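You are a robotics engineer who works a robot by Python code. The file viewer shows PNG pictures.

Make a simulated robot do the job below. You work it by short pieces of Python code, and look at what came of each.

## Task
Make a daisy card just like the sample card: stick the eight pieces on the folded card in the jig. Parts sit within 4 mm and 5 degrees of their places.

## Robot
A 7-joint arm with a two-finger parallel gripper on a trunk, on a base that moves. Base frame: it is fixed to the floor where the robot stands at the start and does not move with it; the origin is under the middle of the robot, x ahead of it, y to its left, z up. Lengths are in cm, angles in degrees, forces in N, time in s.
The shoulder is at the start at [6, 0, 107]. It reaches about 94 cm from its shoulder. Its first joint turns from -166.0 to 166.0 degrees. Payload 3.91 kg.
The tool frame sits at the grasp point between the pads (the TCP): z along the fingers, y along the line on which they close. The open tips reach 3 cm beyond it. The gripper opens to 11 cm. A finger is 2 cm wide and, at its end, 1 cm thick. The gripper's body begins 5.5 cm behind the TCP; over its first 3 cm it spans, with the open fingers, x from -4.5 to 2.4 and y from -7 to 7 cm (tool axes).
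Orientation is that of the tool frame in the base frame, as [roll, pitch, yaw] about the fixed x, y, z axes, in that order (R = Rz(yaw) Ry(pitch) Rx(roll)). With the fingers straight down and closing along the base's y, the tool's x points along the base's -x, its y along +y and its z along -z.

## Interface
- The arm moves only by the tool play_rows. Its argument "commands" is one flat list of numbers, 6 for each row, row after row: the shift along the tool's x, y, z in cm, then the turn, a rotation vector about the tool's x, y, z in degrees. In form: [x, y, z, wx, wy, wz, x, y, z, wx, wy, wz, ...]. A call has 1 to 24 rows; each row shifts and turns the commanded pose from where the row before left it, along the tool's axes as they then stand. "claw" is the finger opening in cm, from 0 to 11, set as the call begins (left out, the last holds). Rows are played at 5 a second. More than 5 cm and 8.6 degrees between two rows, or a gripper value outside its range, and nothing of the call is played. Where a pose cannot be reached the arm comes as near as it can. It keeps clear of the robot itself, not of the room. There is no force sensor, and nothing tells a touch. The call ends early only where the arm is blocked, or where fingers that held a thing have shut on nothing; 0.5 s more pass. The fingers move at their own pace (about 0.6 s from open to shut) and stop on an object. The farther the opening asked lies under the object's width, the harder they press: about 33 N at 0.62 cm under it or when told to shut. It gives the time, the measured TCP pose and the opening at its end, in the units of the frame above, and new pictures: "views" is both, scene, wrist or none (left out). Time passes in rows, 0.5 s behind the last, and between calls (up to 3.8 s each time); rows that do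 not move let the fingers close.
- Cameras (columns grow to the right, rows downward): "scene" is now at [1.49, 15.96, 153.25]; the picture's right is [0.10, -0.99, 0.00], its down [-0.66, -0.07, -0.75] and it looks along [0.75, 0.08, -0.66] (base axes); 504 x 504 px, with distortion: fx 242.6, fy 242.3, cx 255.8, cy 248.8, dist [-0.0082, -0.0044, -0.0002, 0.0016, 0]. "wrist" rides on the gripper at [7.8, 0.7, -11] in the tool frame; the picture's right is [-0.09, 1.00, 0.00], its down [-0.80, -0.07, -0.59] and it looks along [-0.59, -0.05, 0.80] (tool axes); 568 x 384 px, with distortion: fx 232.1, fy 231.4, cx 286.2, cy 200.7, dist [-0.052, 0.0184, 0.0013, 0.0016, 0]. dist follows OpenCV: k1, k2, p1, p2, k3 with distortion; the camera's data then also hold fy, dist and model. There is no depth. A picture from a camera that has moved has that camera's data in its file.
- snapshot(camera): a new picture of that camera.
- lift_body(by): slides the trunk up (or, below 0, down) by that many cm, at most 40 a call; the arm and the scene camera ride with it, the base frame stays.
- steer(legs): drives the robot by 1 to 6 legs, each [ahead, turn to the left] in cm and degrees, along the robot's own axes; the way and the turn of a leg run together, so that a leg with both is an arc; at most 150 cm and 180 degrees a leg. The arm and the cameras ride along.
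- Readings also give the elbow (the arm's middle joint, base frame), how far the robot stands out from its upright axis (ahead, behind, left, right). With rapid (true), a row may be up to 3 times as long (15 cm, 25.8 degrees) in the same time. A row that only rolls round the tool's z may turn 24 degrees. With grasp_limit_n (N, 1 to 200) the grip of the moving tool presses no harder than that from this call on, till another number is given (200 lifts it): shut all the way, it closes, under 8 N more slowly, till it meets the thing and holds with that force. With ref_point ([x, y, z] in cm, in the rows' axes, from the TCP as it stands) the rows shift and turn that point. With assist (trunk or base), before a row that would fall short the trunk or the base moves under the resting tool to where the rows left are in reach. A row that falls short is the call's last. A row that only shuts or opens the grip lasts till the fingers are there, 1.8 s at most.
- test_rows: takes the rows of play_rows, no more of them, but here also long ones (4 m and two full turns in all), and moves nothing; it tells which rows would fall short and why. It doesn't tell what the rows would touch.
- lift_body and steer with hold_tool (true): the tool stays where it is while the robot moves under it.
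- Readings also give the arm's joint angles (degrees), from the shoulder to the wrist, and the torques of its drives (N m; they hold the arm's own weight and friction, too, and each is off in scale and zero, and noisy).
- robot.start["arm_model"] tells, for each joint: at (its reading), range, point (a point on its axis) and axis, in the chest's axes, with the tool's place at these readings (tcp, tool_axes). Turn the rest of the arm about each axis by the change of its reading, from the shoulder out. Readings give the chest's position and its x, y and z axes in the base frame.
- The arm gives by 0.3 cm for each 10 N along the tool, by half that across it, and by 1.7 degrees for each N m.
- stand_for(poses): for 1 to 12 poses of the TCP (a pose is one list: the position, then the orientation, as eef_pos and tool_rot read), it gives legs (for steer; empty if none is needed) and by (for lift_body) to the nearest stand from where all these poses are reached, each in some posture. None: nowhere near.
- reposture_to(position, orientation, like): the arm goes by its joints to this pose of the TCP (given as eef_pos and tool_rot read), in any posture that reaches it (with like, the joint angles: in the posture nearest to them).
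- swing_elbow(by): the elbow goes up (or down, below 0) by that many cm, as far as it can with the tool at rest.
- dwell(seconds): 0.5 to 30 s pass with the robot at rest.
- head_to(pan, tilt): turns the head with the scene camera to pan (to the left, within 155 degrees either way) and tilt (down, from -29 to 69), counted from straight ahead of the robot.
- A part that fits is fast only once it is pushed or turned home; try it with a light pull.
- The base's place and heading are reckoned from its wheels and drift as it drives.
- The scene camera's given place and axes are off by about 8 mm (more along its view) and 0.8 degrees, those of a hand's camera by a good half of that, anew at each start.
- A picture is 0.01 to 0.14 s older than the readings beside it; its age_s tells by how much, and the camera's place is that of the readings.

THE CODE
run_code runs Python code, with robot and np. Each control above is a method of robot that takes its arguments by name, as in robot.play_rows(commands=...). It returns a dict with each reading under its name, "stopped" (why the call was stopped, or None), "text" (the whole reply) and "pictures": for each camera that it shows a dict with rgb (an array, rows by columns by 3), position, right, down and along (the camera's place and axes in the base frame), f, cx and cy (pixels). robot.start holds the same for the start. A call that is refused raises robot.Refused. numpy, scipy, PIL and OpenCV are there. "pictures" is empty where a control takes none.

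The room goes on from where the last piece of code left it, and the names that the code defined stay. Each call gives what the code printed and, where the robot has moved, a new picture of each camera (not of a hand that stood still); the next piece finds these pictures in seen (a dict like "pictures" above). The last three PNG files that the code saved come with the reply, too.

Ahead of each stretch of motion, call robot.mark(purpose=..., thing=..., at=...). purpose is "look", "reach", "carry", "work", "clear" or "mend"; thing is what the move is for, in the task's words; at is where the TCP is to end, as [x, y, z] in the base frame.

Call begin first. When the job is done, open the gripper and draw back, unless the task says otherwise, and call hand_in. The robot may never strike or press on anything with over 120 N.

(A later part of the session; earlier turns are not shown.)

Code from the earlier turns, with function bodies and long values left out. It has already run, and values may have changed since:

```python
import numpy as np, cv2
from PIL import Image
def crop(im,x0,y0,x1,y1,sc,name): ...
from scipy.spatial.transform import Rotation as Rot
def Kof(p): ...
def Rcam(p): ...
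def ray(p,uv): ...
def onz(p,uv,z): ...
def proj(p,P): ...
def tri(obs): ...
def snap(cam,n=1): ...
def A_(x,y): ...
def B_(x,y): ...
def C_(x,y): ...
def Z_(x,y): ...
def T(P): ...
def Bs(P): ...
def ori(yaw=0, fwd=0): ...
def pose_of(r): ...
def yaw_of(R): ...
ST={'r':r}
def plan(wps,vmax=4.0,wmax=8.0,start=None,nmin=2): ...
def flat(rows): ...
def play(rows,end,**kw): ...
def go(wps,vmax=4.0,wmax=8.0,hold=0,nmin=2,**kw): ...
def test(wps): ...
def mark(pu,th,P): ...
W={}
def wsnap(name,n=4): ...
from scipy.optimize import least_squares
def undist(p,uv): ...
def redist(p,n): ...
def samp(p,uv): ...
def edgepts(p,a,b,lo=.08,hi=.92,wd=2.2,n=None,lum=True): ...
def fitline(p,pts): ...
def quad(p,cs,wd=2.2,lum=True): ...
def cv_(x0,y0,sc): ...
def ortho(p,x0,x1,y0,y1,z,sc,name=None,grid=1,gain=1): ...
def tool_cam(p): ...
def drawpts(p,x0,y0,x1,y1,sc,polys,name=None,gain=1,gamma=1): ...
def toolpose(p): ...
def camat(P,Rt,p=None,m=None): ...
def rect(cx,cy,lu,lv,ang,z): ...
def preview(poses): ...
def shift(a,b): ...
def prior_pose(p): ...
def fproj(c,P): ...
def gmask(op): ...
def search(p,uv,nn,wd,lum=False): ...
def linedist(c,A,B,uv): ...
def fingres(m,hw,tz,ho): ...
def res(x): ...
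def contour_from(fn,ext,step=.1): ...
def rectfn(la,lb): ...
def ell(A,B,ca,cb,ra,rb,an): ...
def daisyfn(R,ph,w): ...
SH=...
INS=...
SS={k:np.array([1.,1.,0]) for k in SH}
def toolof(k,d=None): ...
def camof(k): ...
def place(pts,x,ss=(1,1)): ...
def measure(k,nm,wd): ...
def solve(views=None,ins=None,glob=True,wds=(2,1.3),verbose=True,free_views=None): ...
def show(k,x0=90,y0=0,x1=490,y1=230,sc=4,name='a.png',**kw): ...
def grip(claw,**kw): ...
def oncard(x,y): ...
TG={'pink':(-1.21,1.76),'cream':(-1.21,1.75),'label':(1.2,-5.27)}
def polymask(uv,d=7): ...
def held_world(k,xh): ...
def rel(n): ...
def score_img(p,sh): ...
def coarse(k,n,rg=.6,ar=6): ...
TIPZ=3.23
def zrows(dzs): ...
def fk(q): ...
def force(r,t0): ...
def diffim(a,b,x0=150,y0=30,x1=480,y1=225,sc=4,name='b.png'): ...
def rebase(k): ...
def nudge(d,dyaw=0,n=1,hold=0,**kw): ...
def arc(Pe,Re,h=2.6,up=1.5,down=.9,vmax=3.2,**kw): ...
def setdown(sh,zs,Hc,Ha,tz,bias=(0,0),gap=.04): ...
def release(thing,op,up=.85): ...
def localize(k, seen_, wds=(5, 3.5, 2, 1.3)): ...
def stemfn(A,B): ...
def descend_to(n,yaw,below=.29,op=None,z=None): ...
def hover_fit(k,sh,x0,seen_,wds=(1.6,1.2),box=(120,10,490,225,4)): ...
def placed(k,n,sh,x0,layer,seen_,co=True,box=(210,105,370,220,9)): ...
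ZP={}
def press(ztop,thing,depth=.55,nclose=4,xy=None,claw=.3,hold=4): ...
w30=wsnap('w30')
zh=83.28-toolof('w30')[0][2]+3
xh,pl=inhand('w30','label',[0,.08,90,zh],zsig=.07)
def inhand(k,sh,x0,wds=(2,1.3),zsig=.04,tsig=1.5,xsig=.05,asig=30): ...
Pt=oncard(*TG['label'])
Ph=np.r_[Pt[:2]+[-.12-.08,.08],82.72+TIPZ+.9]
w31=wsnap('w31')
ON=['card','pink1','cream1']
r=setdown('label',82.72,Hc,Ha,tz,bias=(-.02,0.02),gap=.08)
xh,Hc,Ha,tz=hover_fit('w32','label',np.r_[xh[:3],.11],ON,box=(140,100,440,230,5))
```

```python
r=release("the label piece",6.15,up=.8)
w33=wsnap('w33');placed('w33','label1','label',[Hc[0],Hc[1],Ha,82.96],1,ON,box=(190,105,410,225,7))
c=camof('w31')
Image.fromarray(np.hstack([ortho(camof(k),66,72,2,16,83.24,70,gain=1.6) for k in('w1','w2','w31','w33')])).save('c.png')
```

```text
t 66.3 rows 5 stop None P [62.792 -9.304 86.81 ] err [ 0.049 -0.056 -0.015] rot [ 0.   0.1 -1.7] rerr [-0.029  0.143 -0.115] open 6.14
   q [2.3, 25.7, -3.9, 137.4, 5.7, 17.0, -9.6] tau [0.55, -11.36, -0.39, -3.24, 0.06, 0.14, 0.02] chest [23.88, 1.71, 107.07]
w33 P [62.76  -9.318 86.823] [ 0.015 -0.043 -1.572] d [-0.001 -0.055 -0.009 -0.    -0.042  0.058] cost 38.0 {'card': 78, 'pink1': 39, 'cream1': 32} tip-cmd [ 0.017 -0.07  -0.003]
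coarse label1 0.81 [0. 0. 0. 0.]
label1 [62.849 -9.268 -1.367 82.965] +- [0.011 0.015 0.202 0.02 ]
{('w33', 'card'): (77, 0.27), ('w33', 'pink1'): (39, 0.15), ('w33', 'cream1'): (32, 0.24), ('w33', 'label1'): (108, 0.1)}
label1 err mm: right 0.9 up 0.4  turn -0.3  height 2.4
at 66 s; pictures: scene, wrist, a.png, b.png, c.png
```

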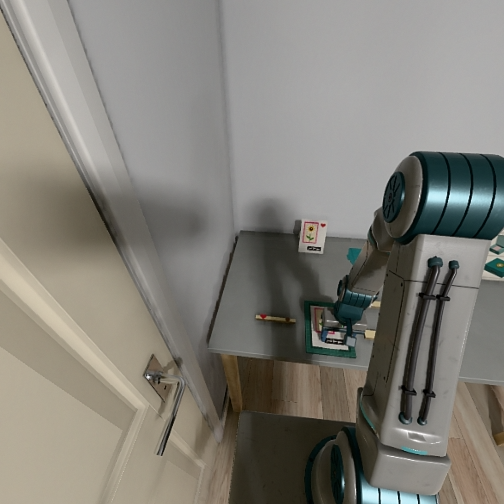

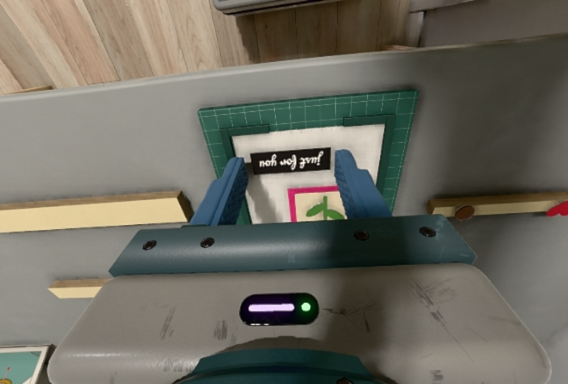

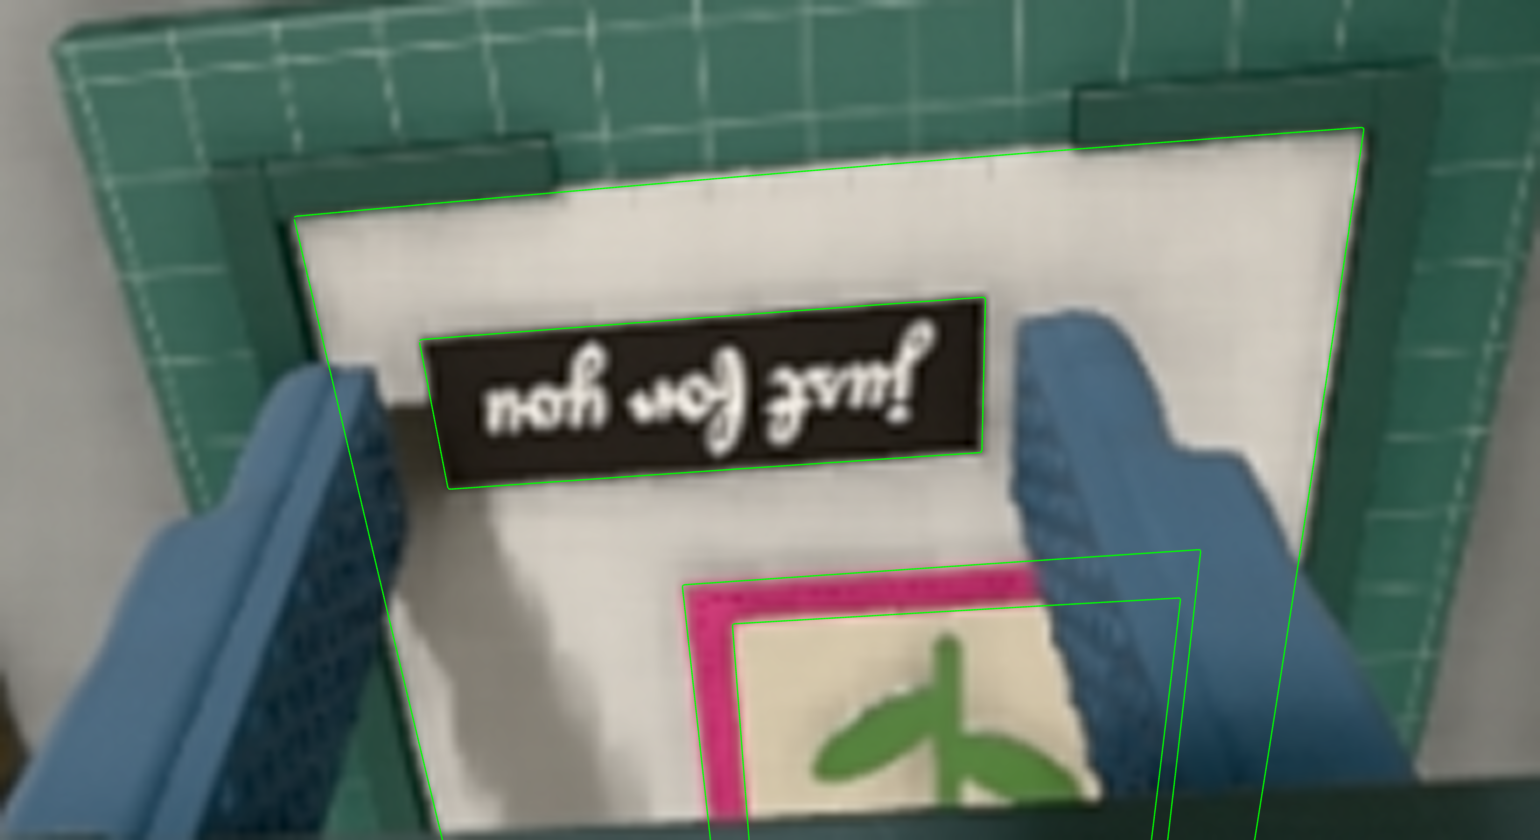

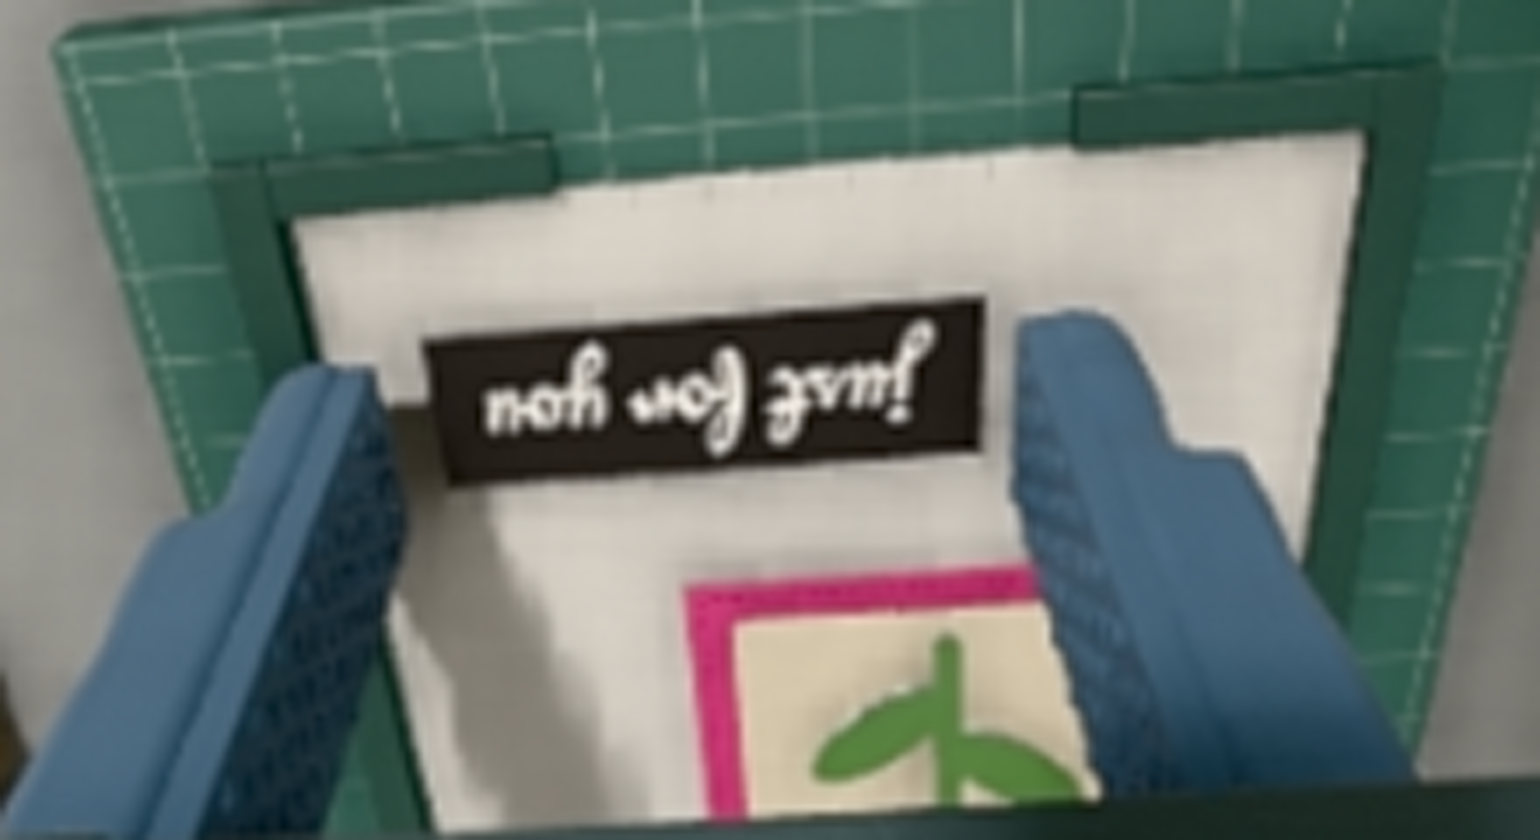

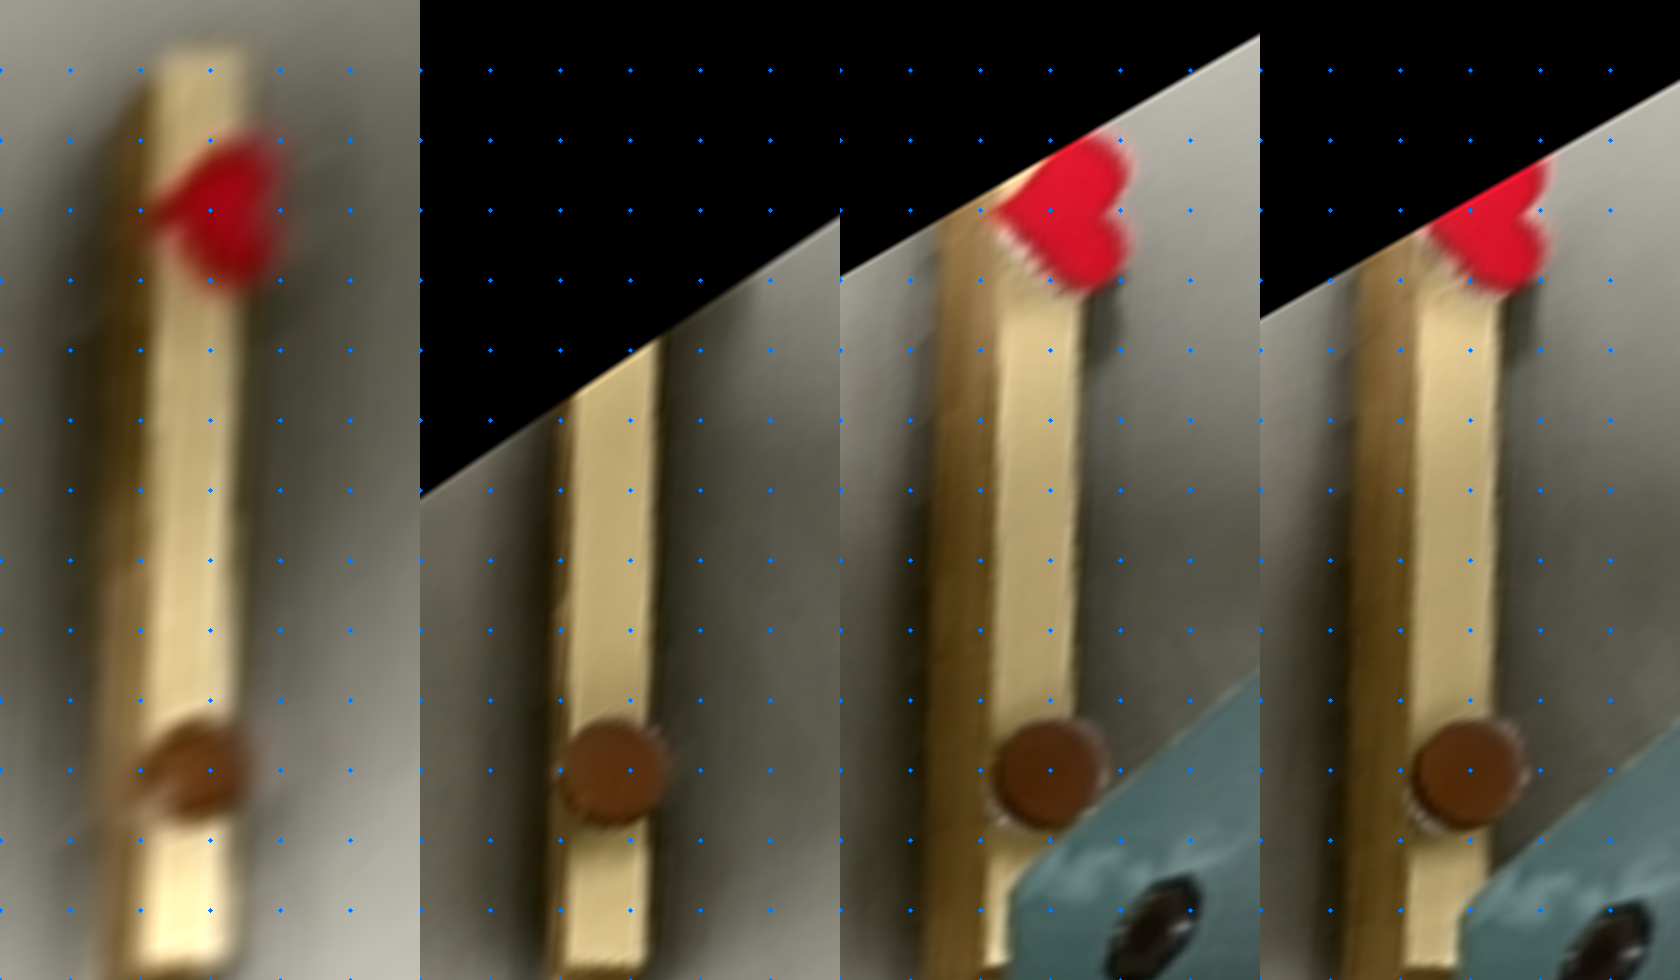

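```python
r=press(82.96,"the label piece",xy=INS['label1']['x'][:2],depth=.6,nclose=5,hold=5)
w34=wsnap('w34');localize('w34',ON);INS['label1']['views']+=['w34'];show('w34',190,105,410,225,6,'b.png',gamma=.8);INS['label1']['views'].remove('w34')
Fz=force(r,w33['r']['joint torques'])[2]
assert Fz>11
x=INS['white0']['x'];Pg=np.r_[x[:2],83.23+TIPZ-.2]
mark("reach","the white petals piece",Pg)
r=arc(Pg+[-.15,-.05,1.0],ori(13.9),h=4.0,up=2.0,down=.8,vmax=4.0,claw=5.2)
w35=wsnap('w35');localize('w35',['white0','yellow0'],wds=(2.4,2,1.3));rebase('w35');show('w35',120,80,420,225,5)
```

```text
t 69.5 rows 13 stop None P [62.72  -9.237 86.08 ] err [-0.03   0.028  0.52 ] rot [ 0.1  0.  -1.7] rerr [ 0.087  0.041 -0.128] open 0.35
   q [2.7, 26.9, -3.4, 137.4, 6.0, 15.8, -9.8] tau [0.79, -7.97, -1.1, -1.99, -0.01, -0.37, 0.05] chest [23.87, 1.63, 107.04]
force est [-1.2  1.8 12.2]
w34 P [62.71  -9.218 86.133] [ 0.113 -0.076 -1.658] d [-0.043  0.009  0.036  0.014 -0.038  0.015] cost 30.1 {'card': 104, 'pink1': 15, 'cream1': 18} tip-cmd [-0.038  0.052  0.573]
t 71.6 rows 8 stop None P [ 78.101 -22.317  87.26 ] err [-0.001 -0.013  0.   ] rot [-0.1  0.  13.8] rerr [-0.097 -0.024 -0.1  ] open 5.23
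   q [17.0, 40.4, -2.2, 102.9, 2.1, 36.7, -34.0] tau [-0.01, -17.15, -0.77, -5.18, 0.0, 0.04, 0.06] chest [23.87, 1.71, 107.0]
w35 P [ 77.922 -22.271  87.241] [-0.043  0.027 13.77 ] d [-0.16   0.031 -0.034  0.012  0.03  -0.063] cost 8.6 {'white0': 191, 'yellow0': 145} tip-cmd [-0.181  0.03  -0.019]
at 72 s; pictures: scene, wrist, b.png, a.png
```

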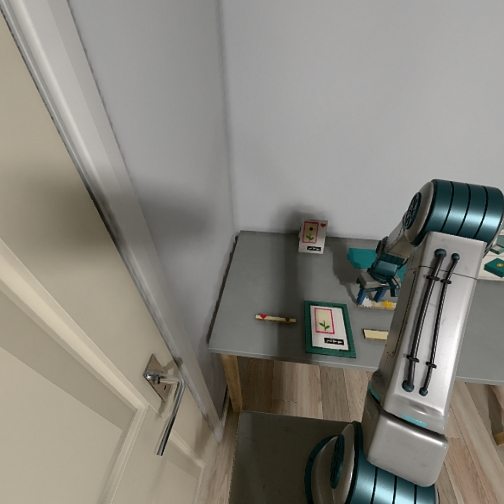

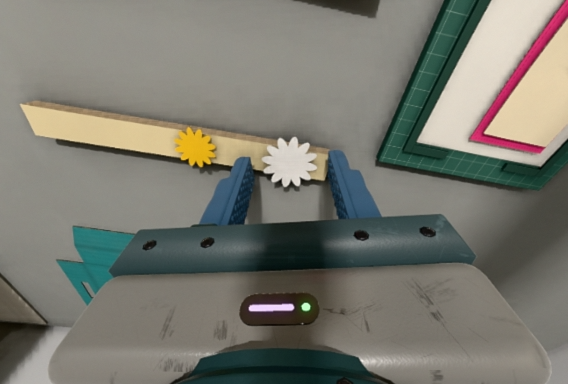

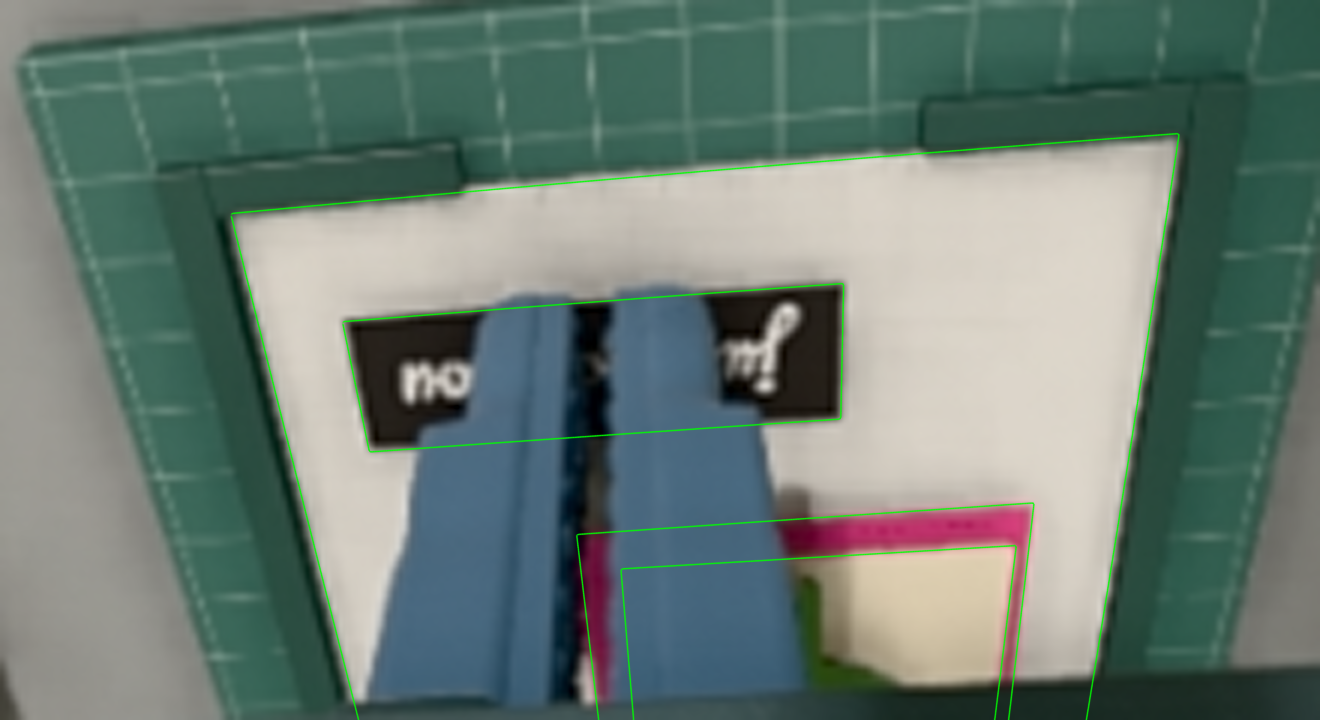

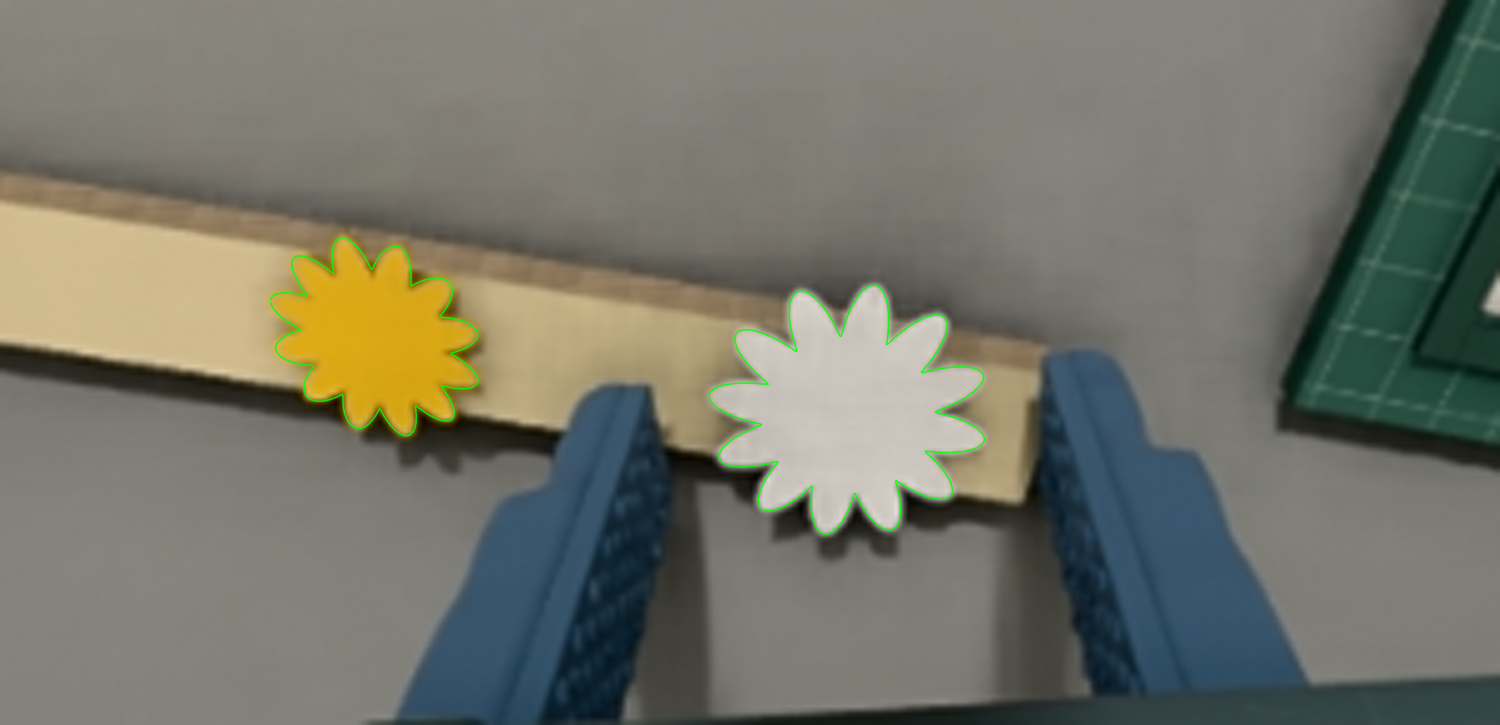

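```python
r=descend_to('white0',13.95,z=83.215,op=4.7,below=.2)
w36=wsnap('w36');localize('w36',['white0','yellow0'],wds=(2.4,2,1.3));rebase('w36');show('w36',170,110,370,225,7);print(force(r,w35['r']['joint torques']))
print('tip below top',83.215-(toolof('w36')[0][2]-3.22))
```

```text
move [ 0.233 -0.007 -0.996]
t 72.6 rows 3 stop None P [ 78.259 -22.317  86.28 ] err [ 0.104 -0.04   0.035] rot [-0.2  0.  13.8] rerr [-0.146 -0.064 -0.15 ] open 4.73
   q [16.9, 41.6, -2.1, 102.4, 2.2, 35.9, -33.9] tau [0.06, -17.11, -0.45, -5.1, 0.04, -0.01, 0.04] chest [23.89, 1.72, 107.0]
w36 P [ 78.194 -22.225  86.285] [-0.084  0.04  13.767] d [-0.037  0.053  0.002  0.02   0.031 -0.082] cost 7.9 {'white0': 188, 'yellow0': 146} tip-cmd [0.039 0.05  0.04 ]
[-0.2 -0.3  0.3]
tip below top 0.14963953958049103
at 73 s; pictures: scene, wrist, a.png
```

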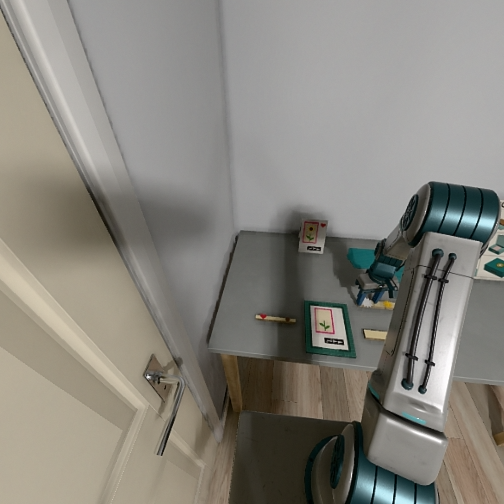

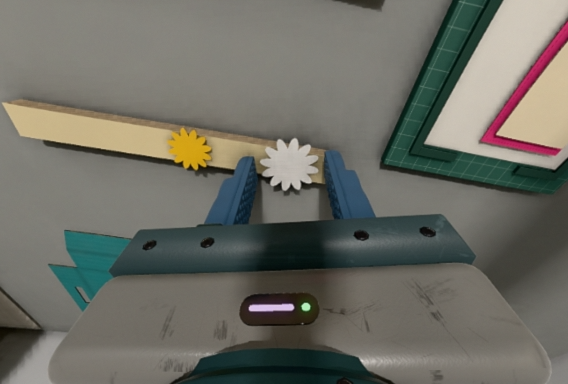

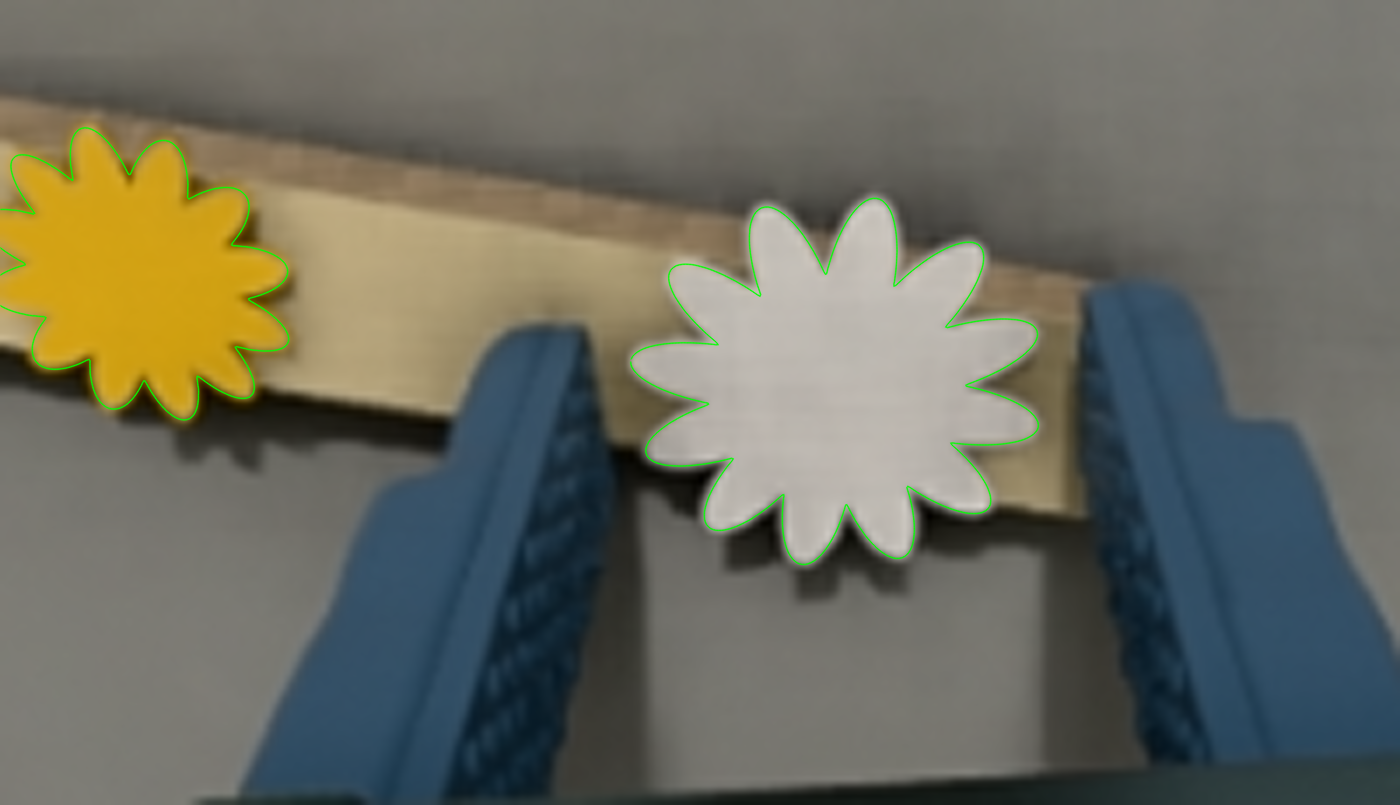

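```python
r=nudge([0,-.04,-.07],hold=1,claw=0,grasp_limit_n=3.5)
if r['opening']>4.2: r=grip(0)
w37=wsnap('w37');localize('w37',['yellow0'],wds=(2.4,2,1.3));rebase('w37');zh=83.215-toolof('w37')[0][2]+3;print(zh,force(r,w35['r']['joint torques']))
xh,pl=inhand('w37','white',[0,.07,75,zh]);drawpts(w37,220,120,360,220,9,[pl],'a.png');
```

```text
t 73.9 rows 2 stop None P [ 78.288 -22.327  86.25 ] err [ 0.093 -0.062  0.035] rot [-0.2  0.  13.8] rerr [-0.103 -0.066  0.033] open 4.01
   q [16.9, 41.7, -2.1, 102.3, 2.1, 35.9, -33.9] tau [0.09, -16.92, -0.44, -4.93, 0.08, 0.07, 0.05] chest [23.89, 1.72, 107.0]
w37 P [ 78.226 -22.229  86.261] [-0.146  0.044 13.818] d [-0.041  0.051  0.006 -0.018  0.019  0.039] cost 4.0 {'yellow0': 146} tip-cmd [0.032 0.033 0.046]
-0.04643339592581697 [ 0.  -0.5  0.5]
in hand white [ 0.019  0.011 74.883 -0.037  0.237  0.253] 157 3.2
at 74 s; pictures: scene, wrist, a.png
```

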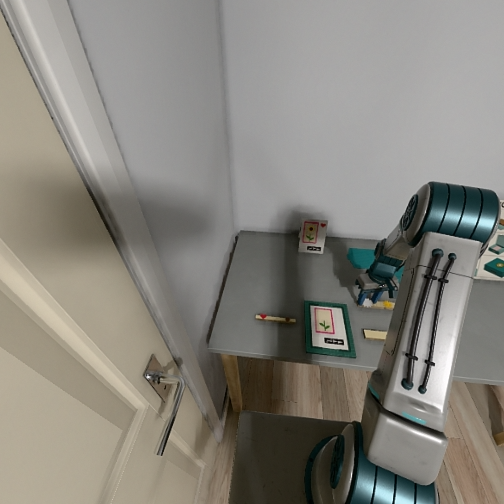

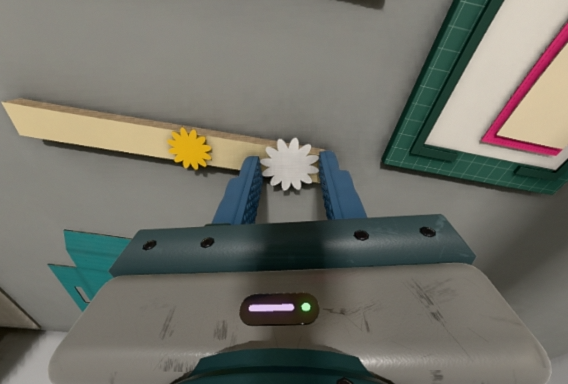

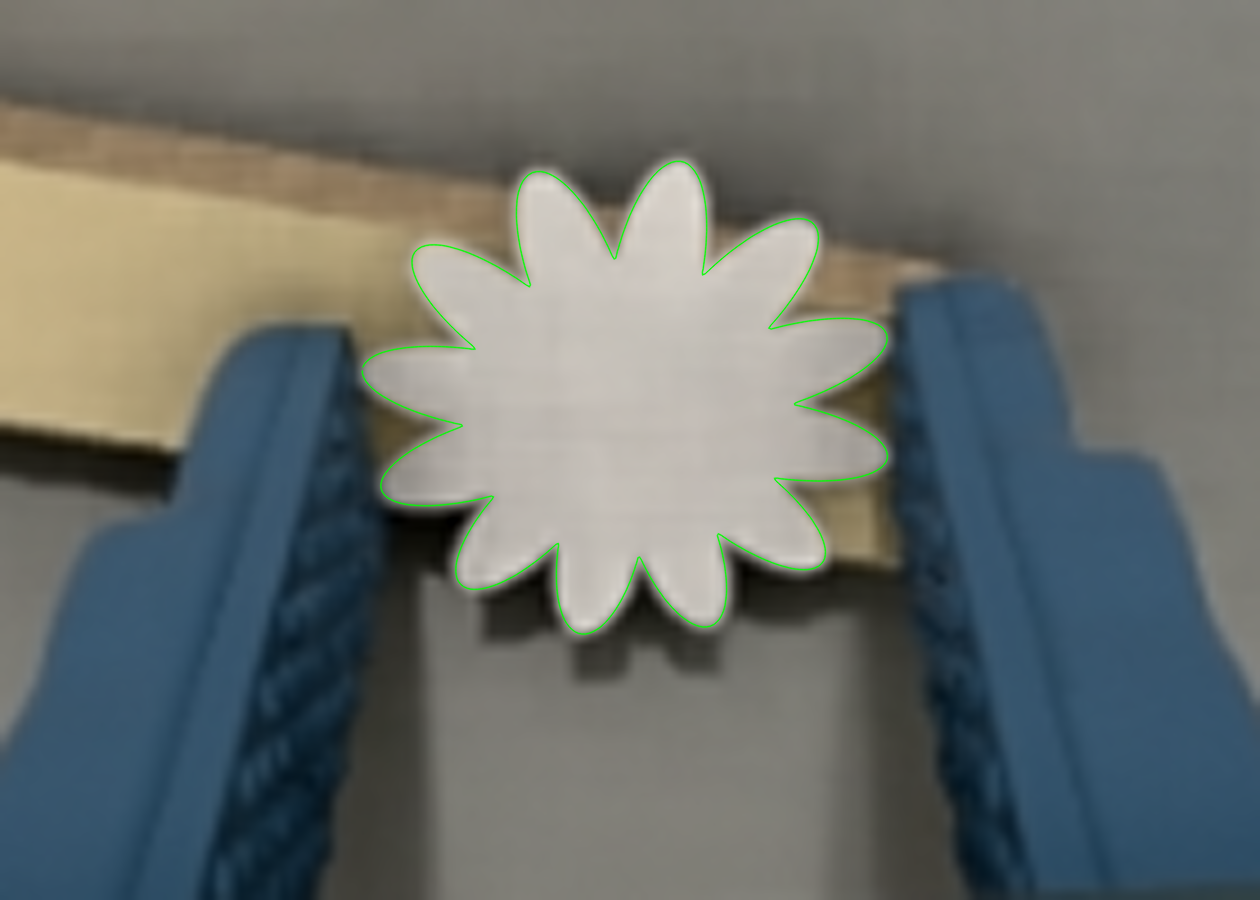

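```python
Pt=oncard(*TG['white']);Ph=np.r_[Pt[:2]+[.05,0],83.2+TIPZ+.9]
mark("carry","the white petals piece",Ph-[0,0,.85])
r=arc(Ph,ori(13.95),vmax=3.0)
w38=wsnap('w38');ON=['card','pink1','cream1','label1']
xh,Hc,Ha,tz=hover_fit('w38','white',np.r_[xh[:3],-.04],ON,box=(120,0,440,230,4))
```

```text
t 75.0 rows 9 stop stopped in row 4: the held thing left the tool; the commanded pose is now the measured one P [ 76.035 -17.264  88.6  ] err [  4.237 -10.328   1.27 ] rot [-0.  -0.3 14.2] rerr [ 0.073 -0.291  0.25 ] open 2.88
   q [12.1, 35.6, -2.0, 109.9, 2.1, 34.4, -29.5] tau [0.0, -16.03, -0.44, -4.86, 0.03, 0.05, 0.04] chest [23.91, 1.7, 106.99]
clock: 75.0
eef_pos: [77.57, 7.89, 88.6]
tool_rot: [-180.0, 0.3, -147.2]
opening: 2.88
joint angles: [12.1, 35.6, -2.0, 109.9, 2.1, 34.4, -29.5]
joint torques: [0.0, -16.03, -0.44, -4.86, 0.03, 0.05, 0.04]
elbow: [54.82, 6.3, 135.49]
joints allow a turn about the tool's z of: [250.0, -200.0]
trunk travel left (down, up): [-51.5, 9.5]
robot x, y, heading: [23.71, 1.58, 18.9]
stands out: [58.3, 25.0, 25.8, 25.8]
chest position: [23.91, 1.7, 106.99]
chest axes: [[0.947, 0.3212, -0.0002], [-0.3212, 0.947, 0.0003], [0.0003, -0.0002, 1.0]]
head pan, tilt: [6.0, 41.4]
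stopped in row 4: the held thing left the tool; the commanded pose is now the measured one
in hand white [ 0.021 -0.064 75.219 -0.032  0.53   0.278] 16 13.3
w38 P [ 74.249 -12.768  87.727] [-0.257 -0.466 13.998] d [ 0.056 -0.045 -0.321 -0.155 -0.371 -0.082] cost 58.2 {'card': 36, 'pink1': 72, 'cream1': 55} tip-cmd [ 2.479 -5.839  0.397]
held [ 74.219 -12.811  84.694] -0.7832188672506106 tip 84.50716709627919 target [71.748 -6.936 82.724]
at 76 s; pictures: scene, wrist, a.png, c.png
```

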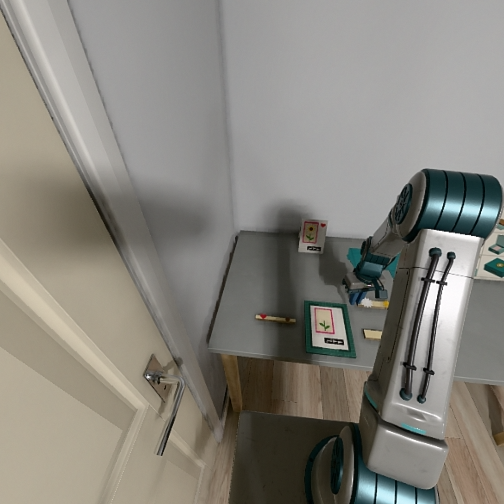

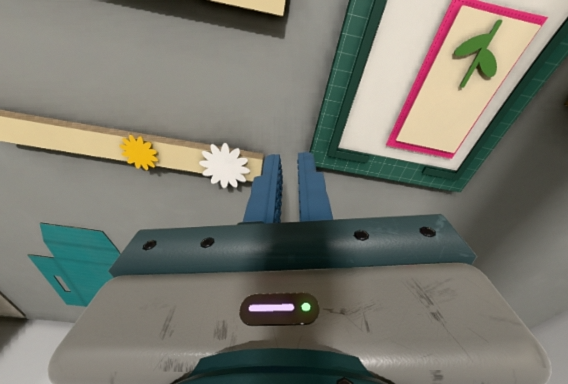

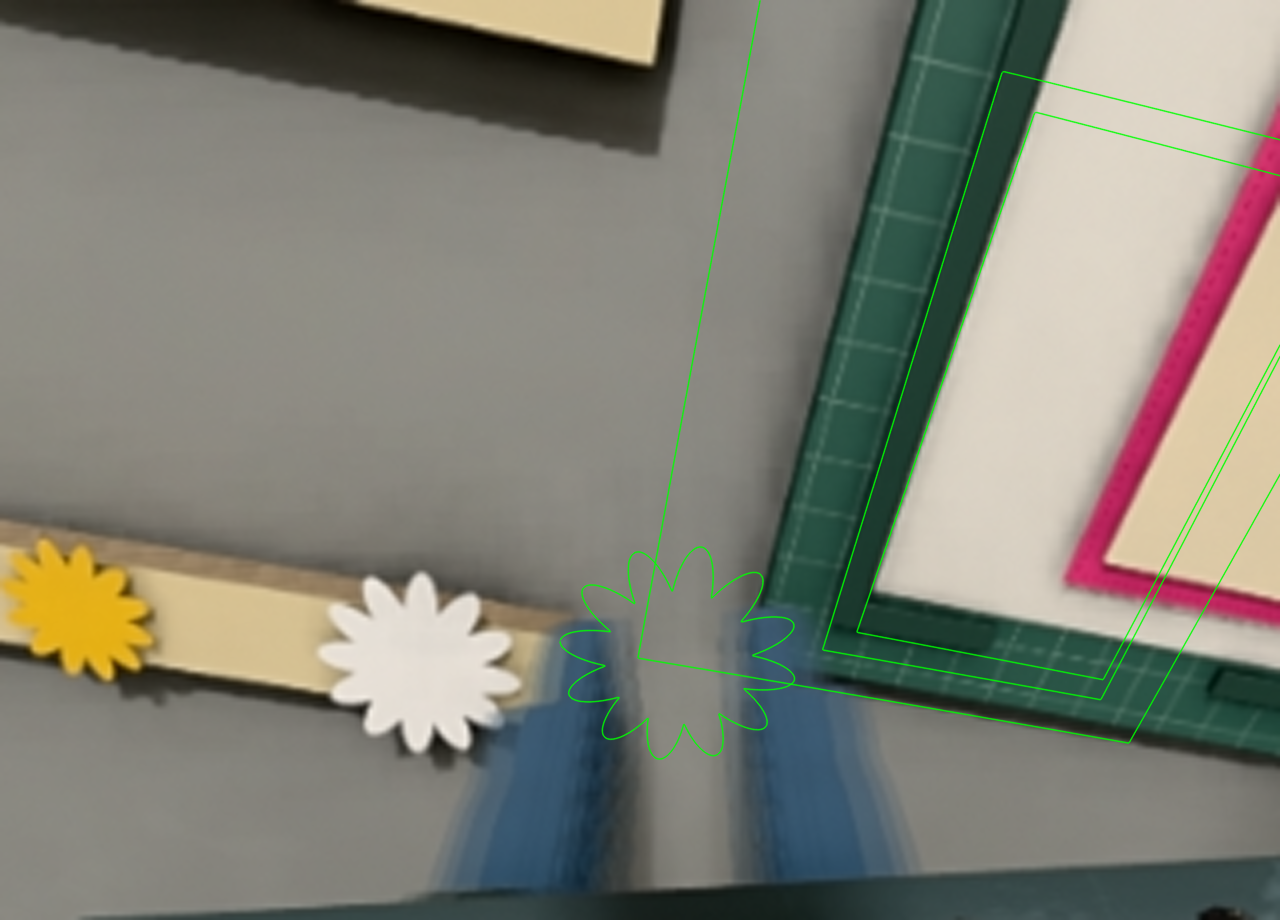

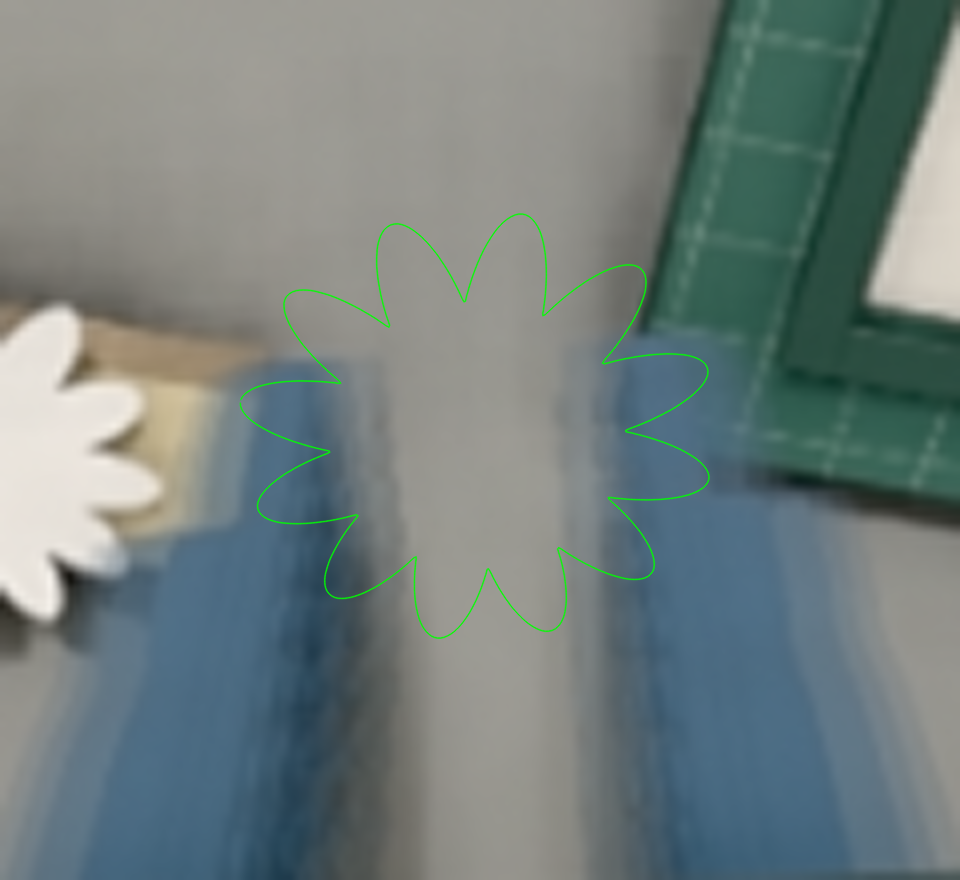

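```python
r['contact']=True;ST['cmd']=pose_of(r)
for n in ON:
    if 'w38' in INS[n]['views']:INS[n]['views'].remove('w38')
w39=wsnap('w39');w39['r']=dict(w39['r']);w39['r']['opening']=1.0
localize('w39',['yellow0'],wds=(2.4,2,1.3));rebase('w39')
INS['whiteB']=dict(sh='white',x=INS['white0']['x'].copy(),views=['w39']);ZP['whiteB']=83.215
coarse('w39','whiteB',.45,8);solve(views=['w39'],ins=['whiteB'],glob=False,free_views=[]);print(INS['white0']['x']);show('w39',100,110,340,225,6)
drawpts(w39,330,0,568,200,6,[],'b.png');
```

```text
w39 P [ 76.028 -17.159  88.554] [-0.019 -0.241 14.201] d [-0.05   0.107 -0.046  0.009  0.019  0.019] cost 4.5 {'yellow0': 145} tip-cmd [-0.01   0.103 -0.046]
coarse whiteB 0.57 [0. 0. 0. 0.]
whiteB [ 78.252 -22.261  -1.199  83.216] +- [0.014 0.009 0.232 0.02 ]
{('w39', 'yellow0'): (145, 0.12), ('w39', 'whiteB'): (151, 0.1)}
[ 78.252 -22.253  -1.03   83.214]
at 76 s; pictures: a.png, b.png
```

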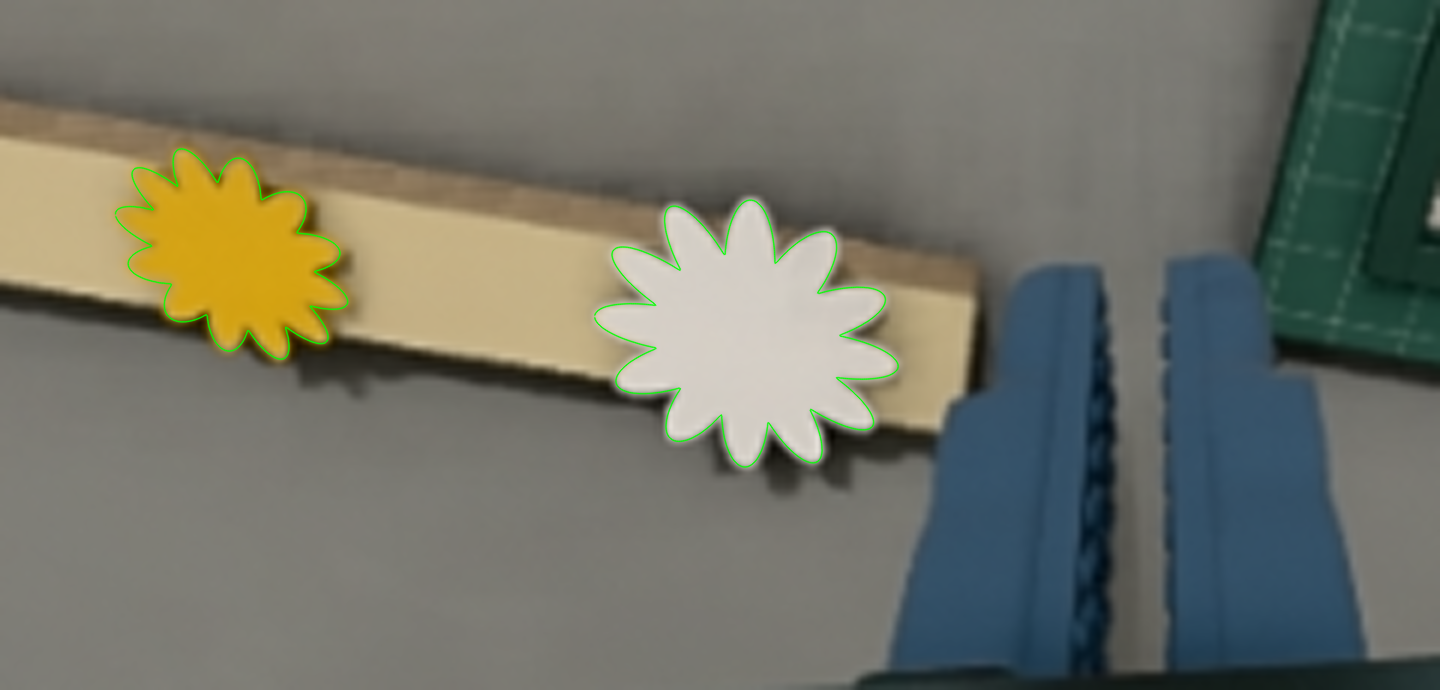

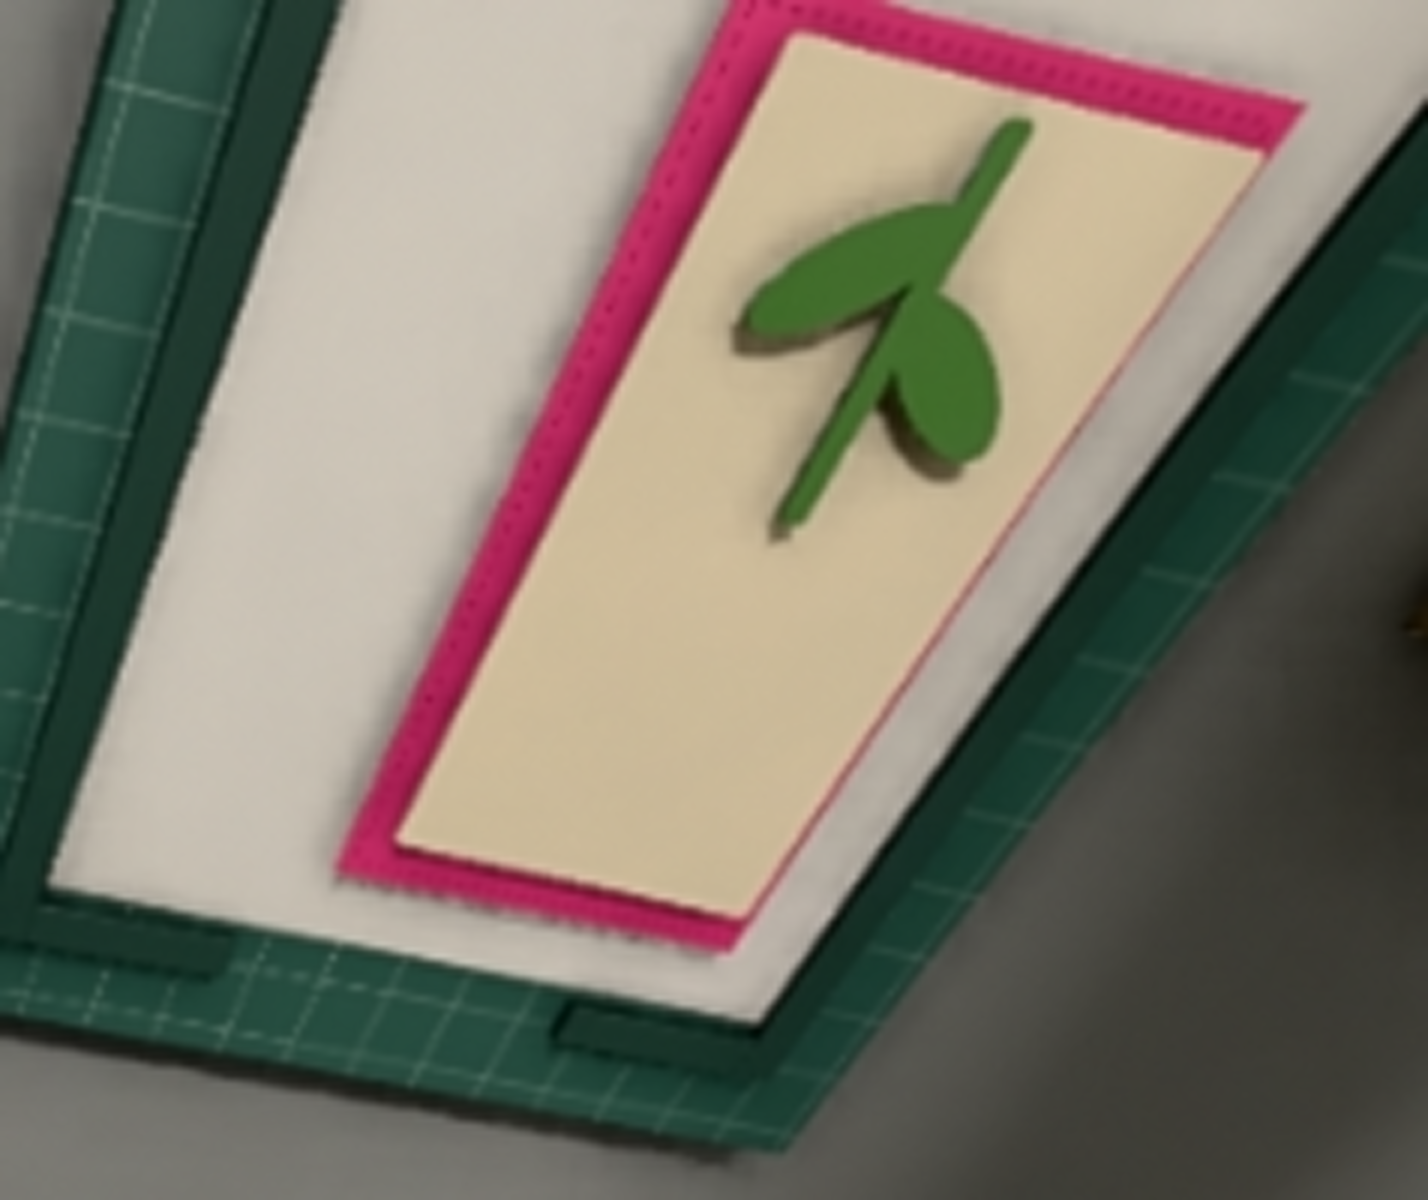

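```python
x=INS['white0']['x'];Rg=ori(73.85);Pg=np.r_[x[:2],83.215+TIPZ-.36]+.1*Rg[:,0]
mark("mend","the white petals piece",Pg)
r=go([(Pg+[0,0,1.15],Rg)],vmax=3,claw=5.2,grasp_limit_n=200)
w40=wsnap('w40');localize('w40',['white0','yellow0'],wds=(4,2.4,2,1.3));rebase('w40');show('w40',190,0,390,225,4,'b.png')
```

```text
t 79.0 rows 10 stop None P [ 78.262 -22.624  87.34 ] err [ 0.038 -0.274  0.105] rot [ 0.2  0.  73.6] rerr [ 0.056  0.192 -0.25 ] open 5.18
   q [28.6, 41.4, 13.2, 102.1, -14.1, 38.3, -80.9] tau [-0.17, -17.36, 1.02, -4.95, 0.1, 0.04, 0.05] chest [23.88, 1.72, 107.0]
w40 P [ 78.221 -22.5    87.266] [ 0.129 -0.048 73.6  ] d [-0.034 -0.035 -0.031  0.035  0.014 -0.106] cost 9.5 {'white0': 176, 'yellow0': 143} tip-cmd [-0.008 -0.147  0.031]
at 79 s; pictures: scene, wrist, b.png
```

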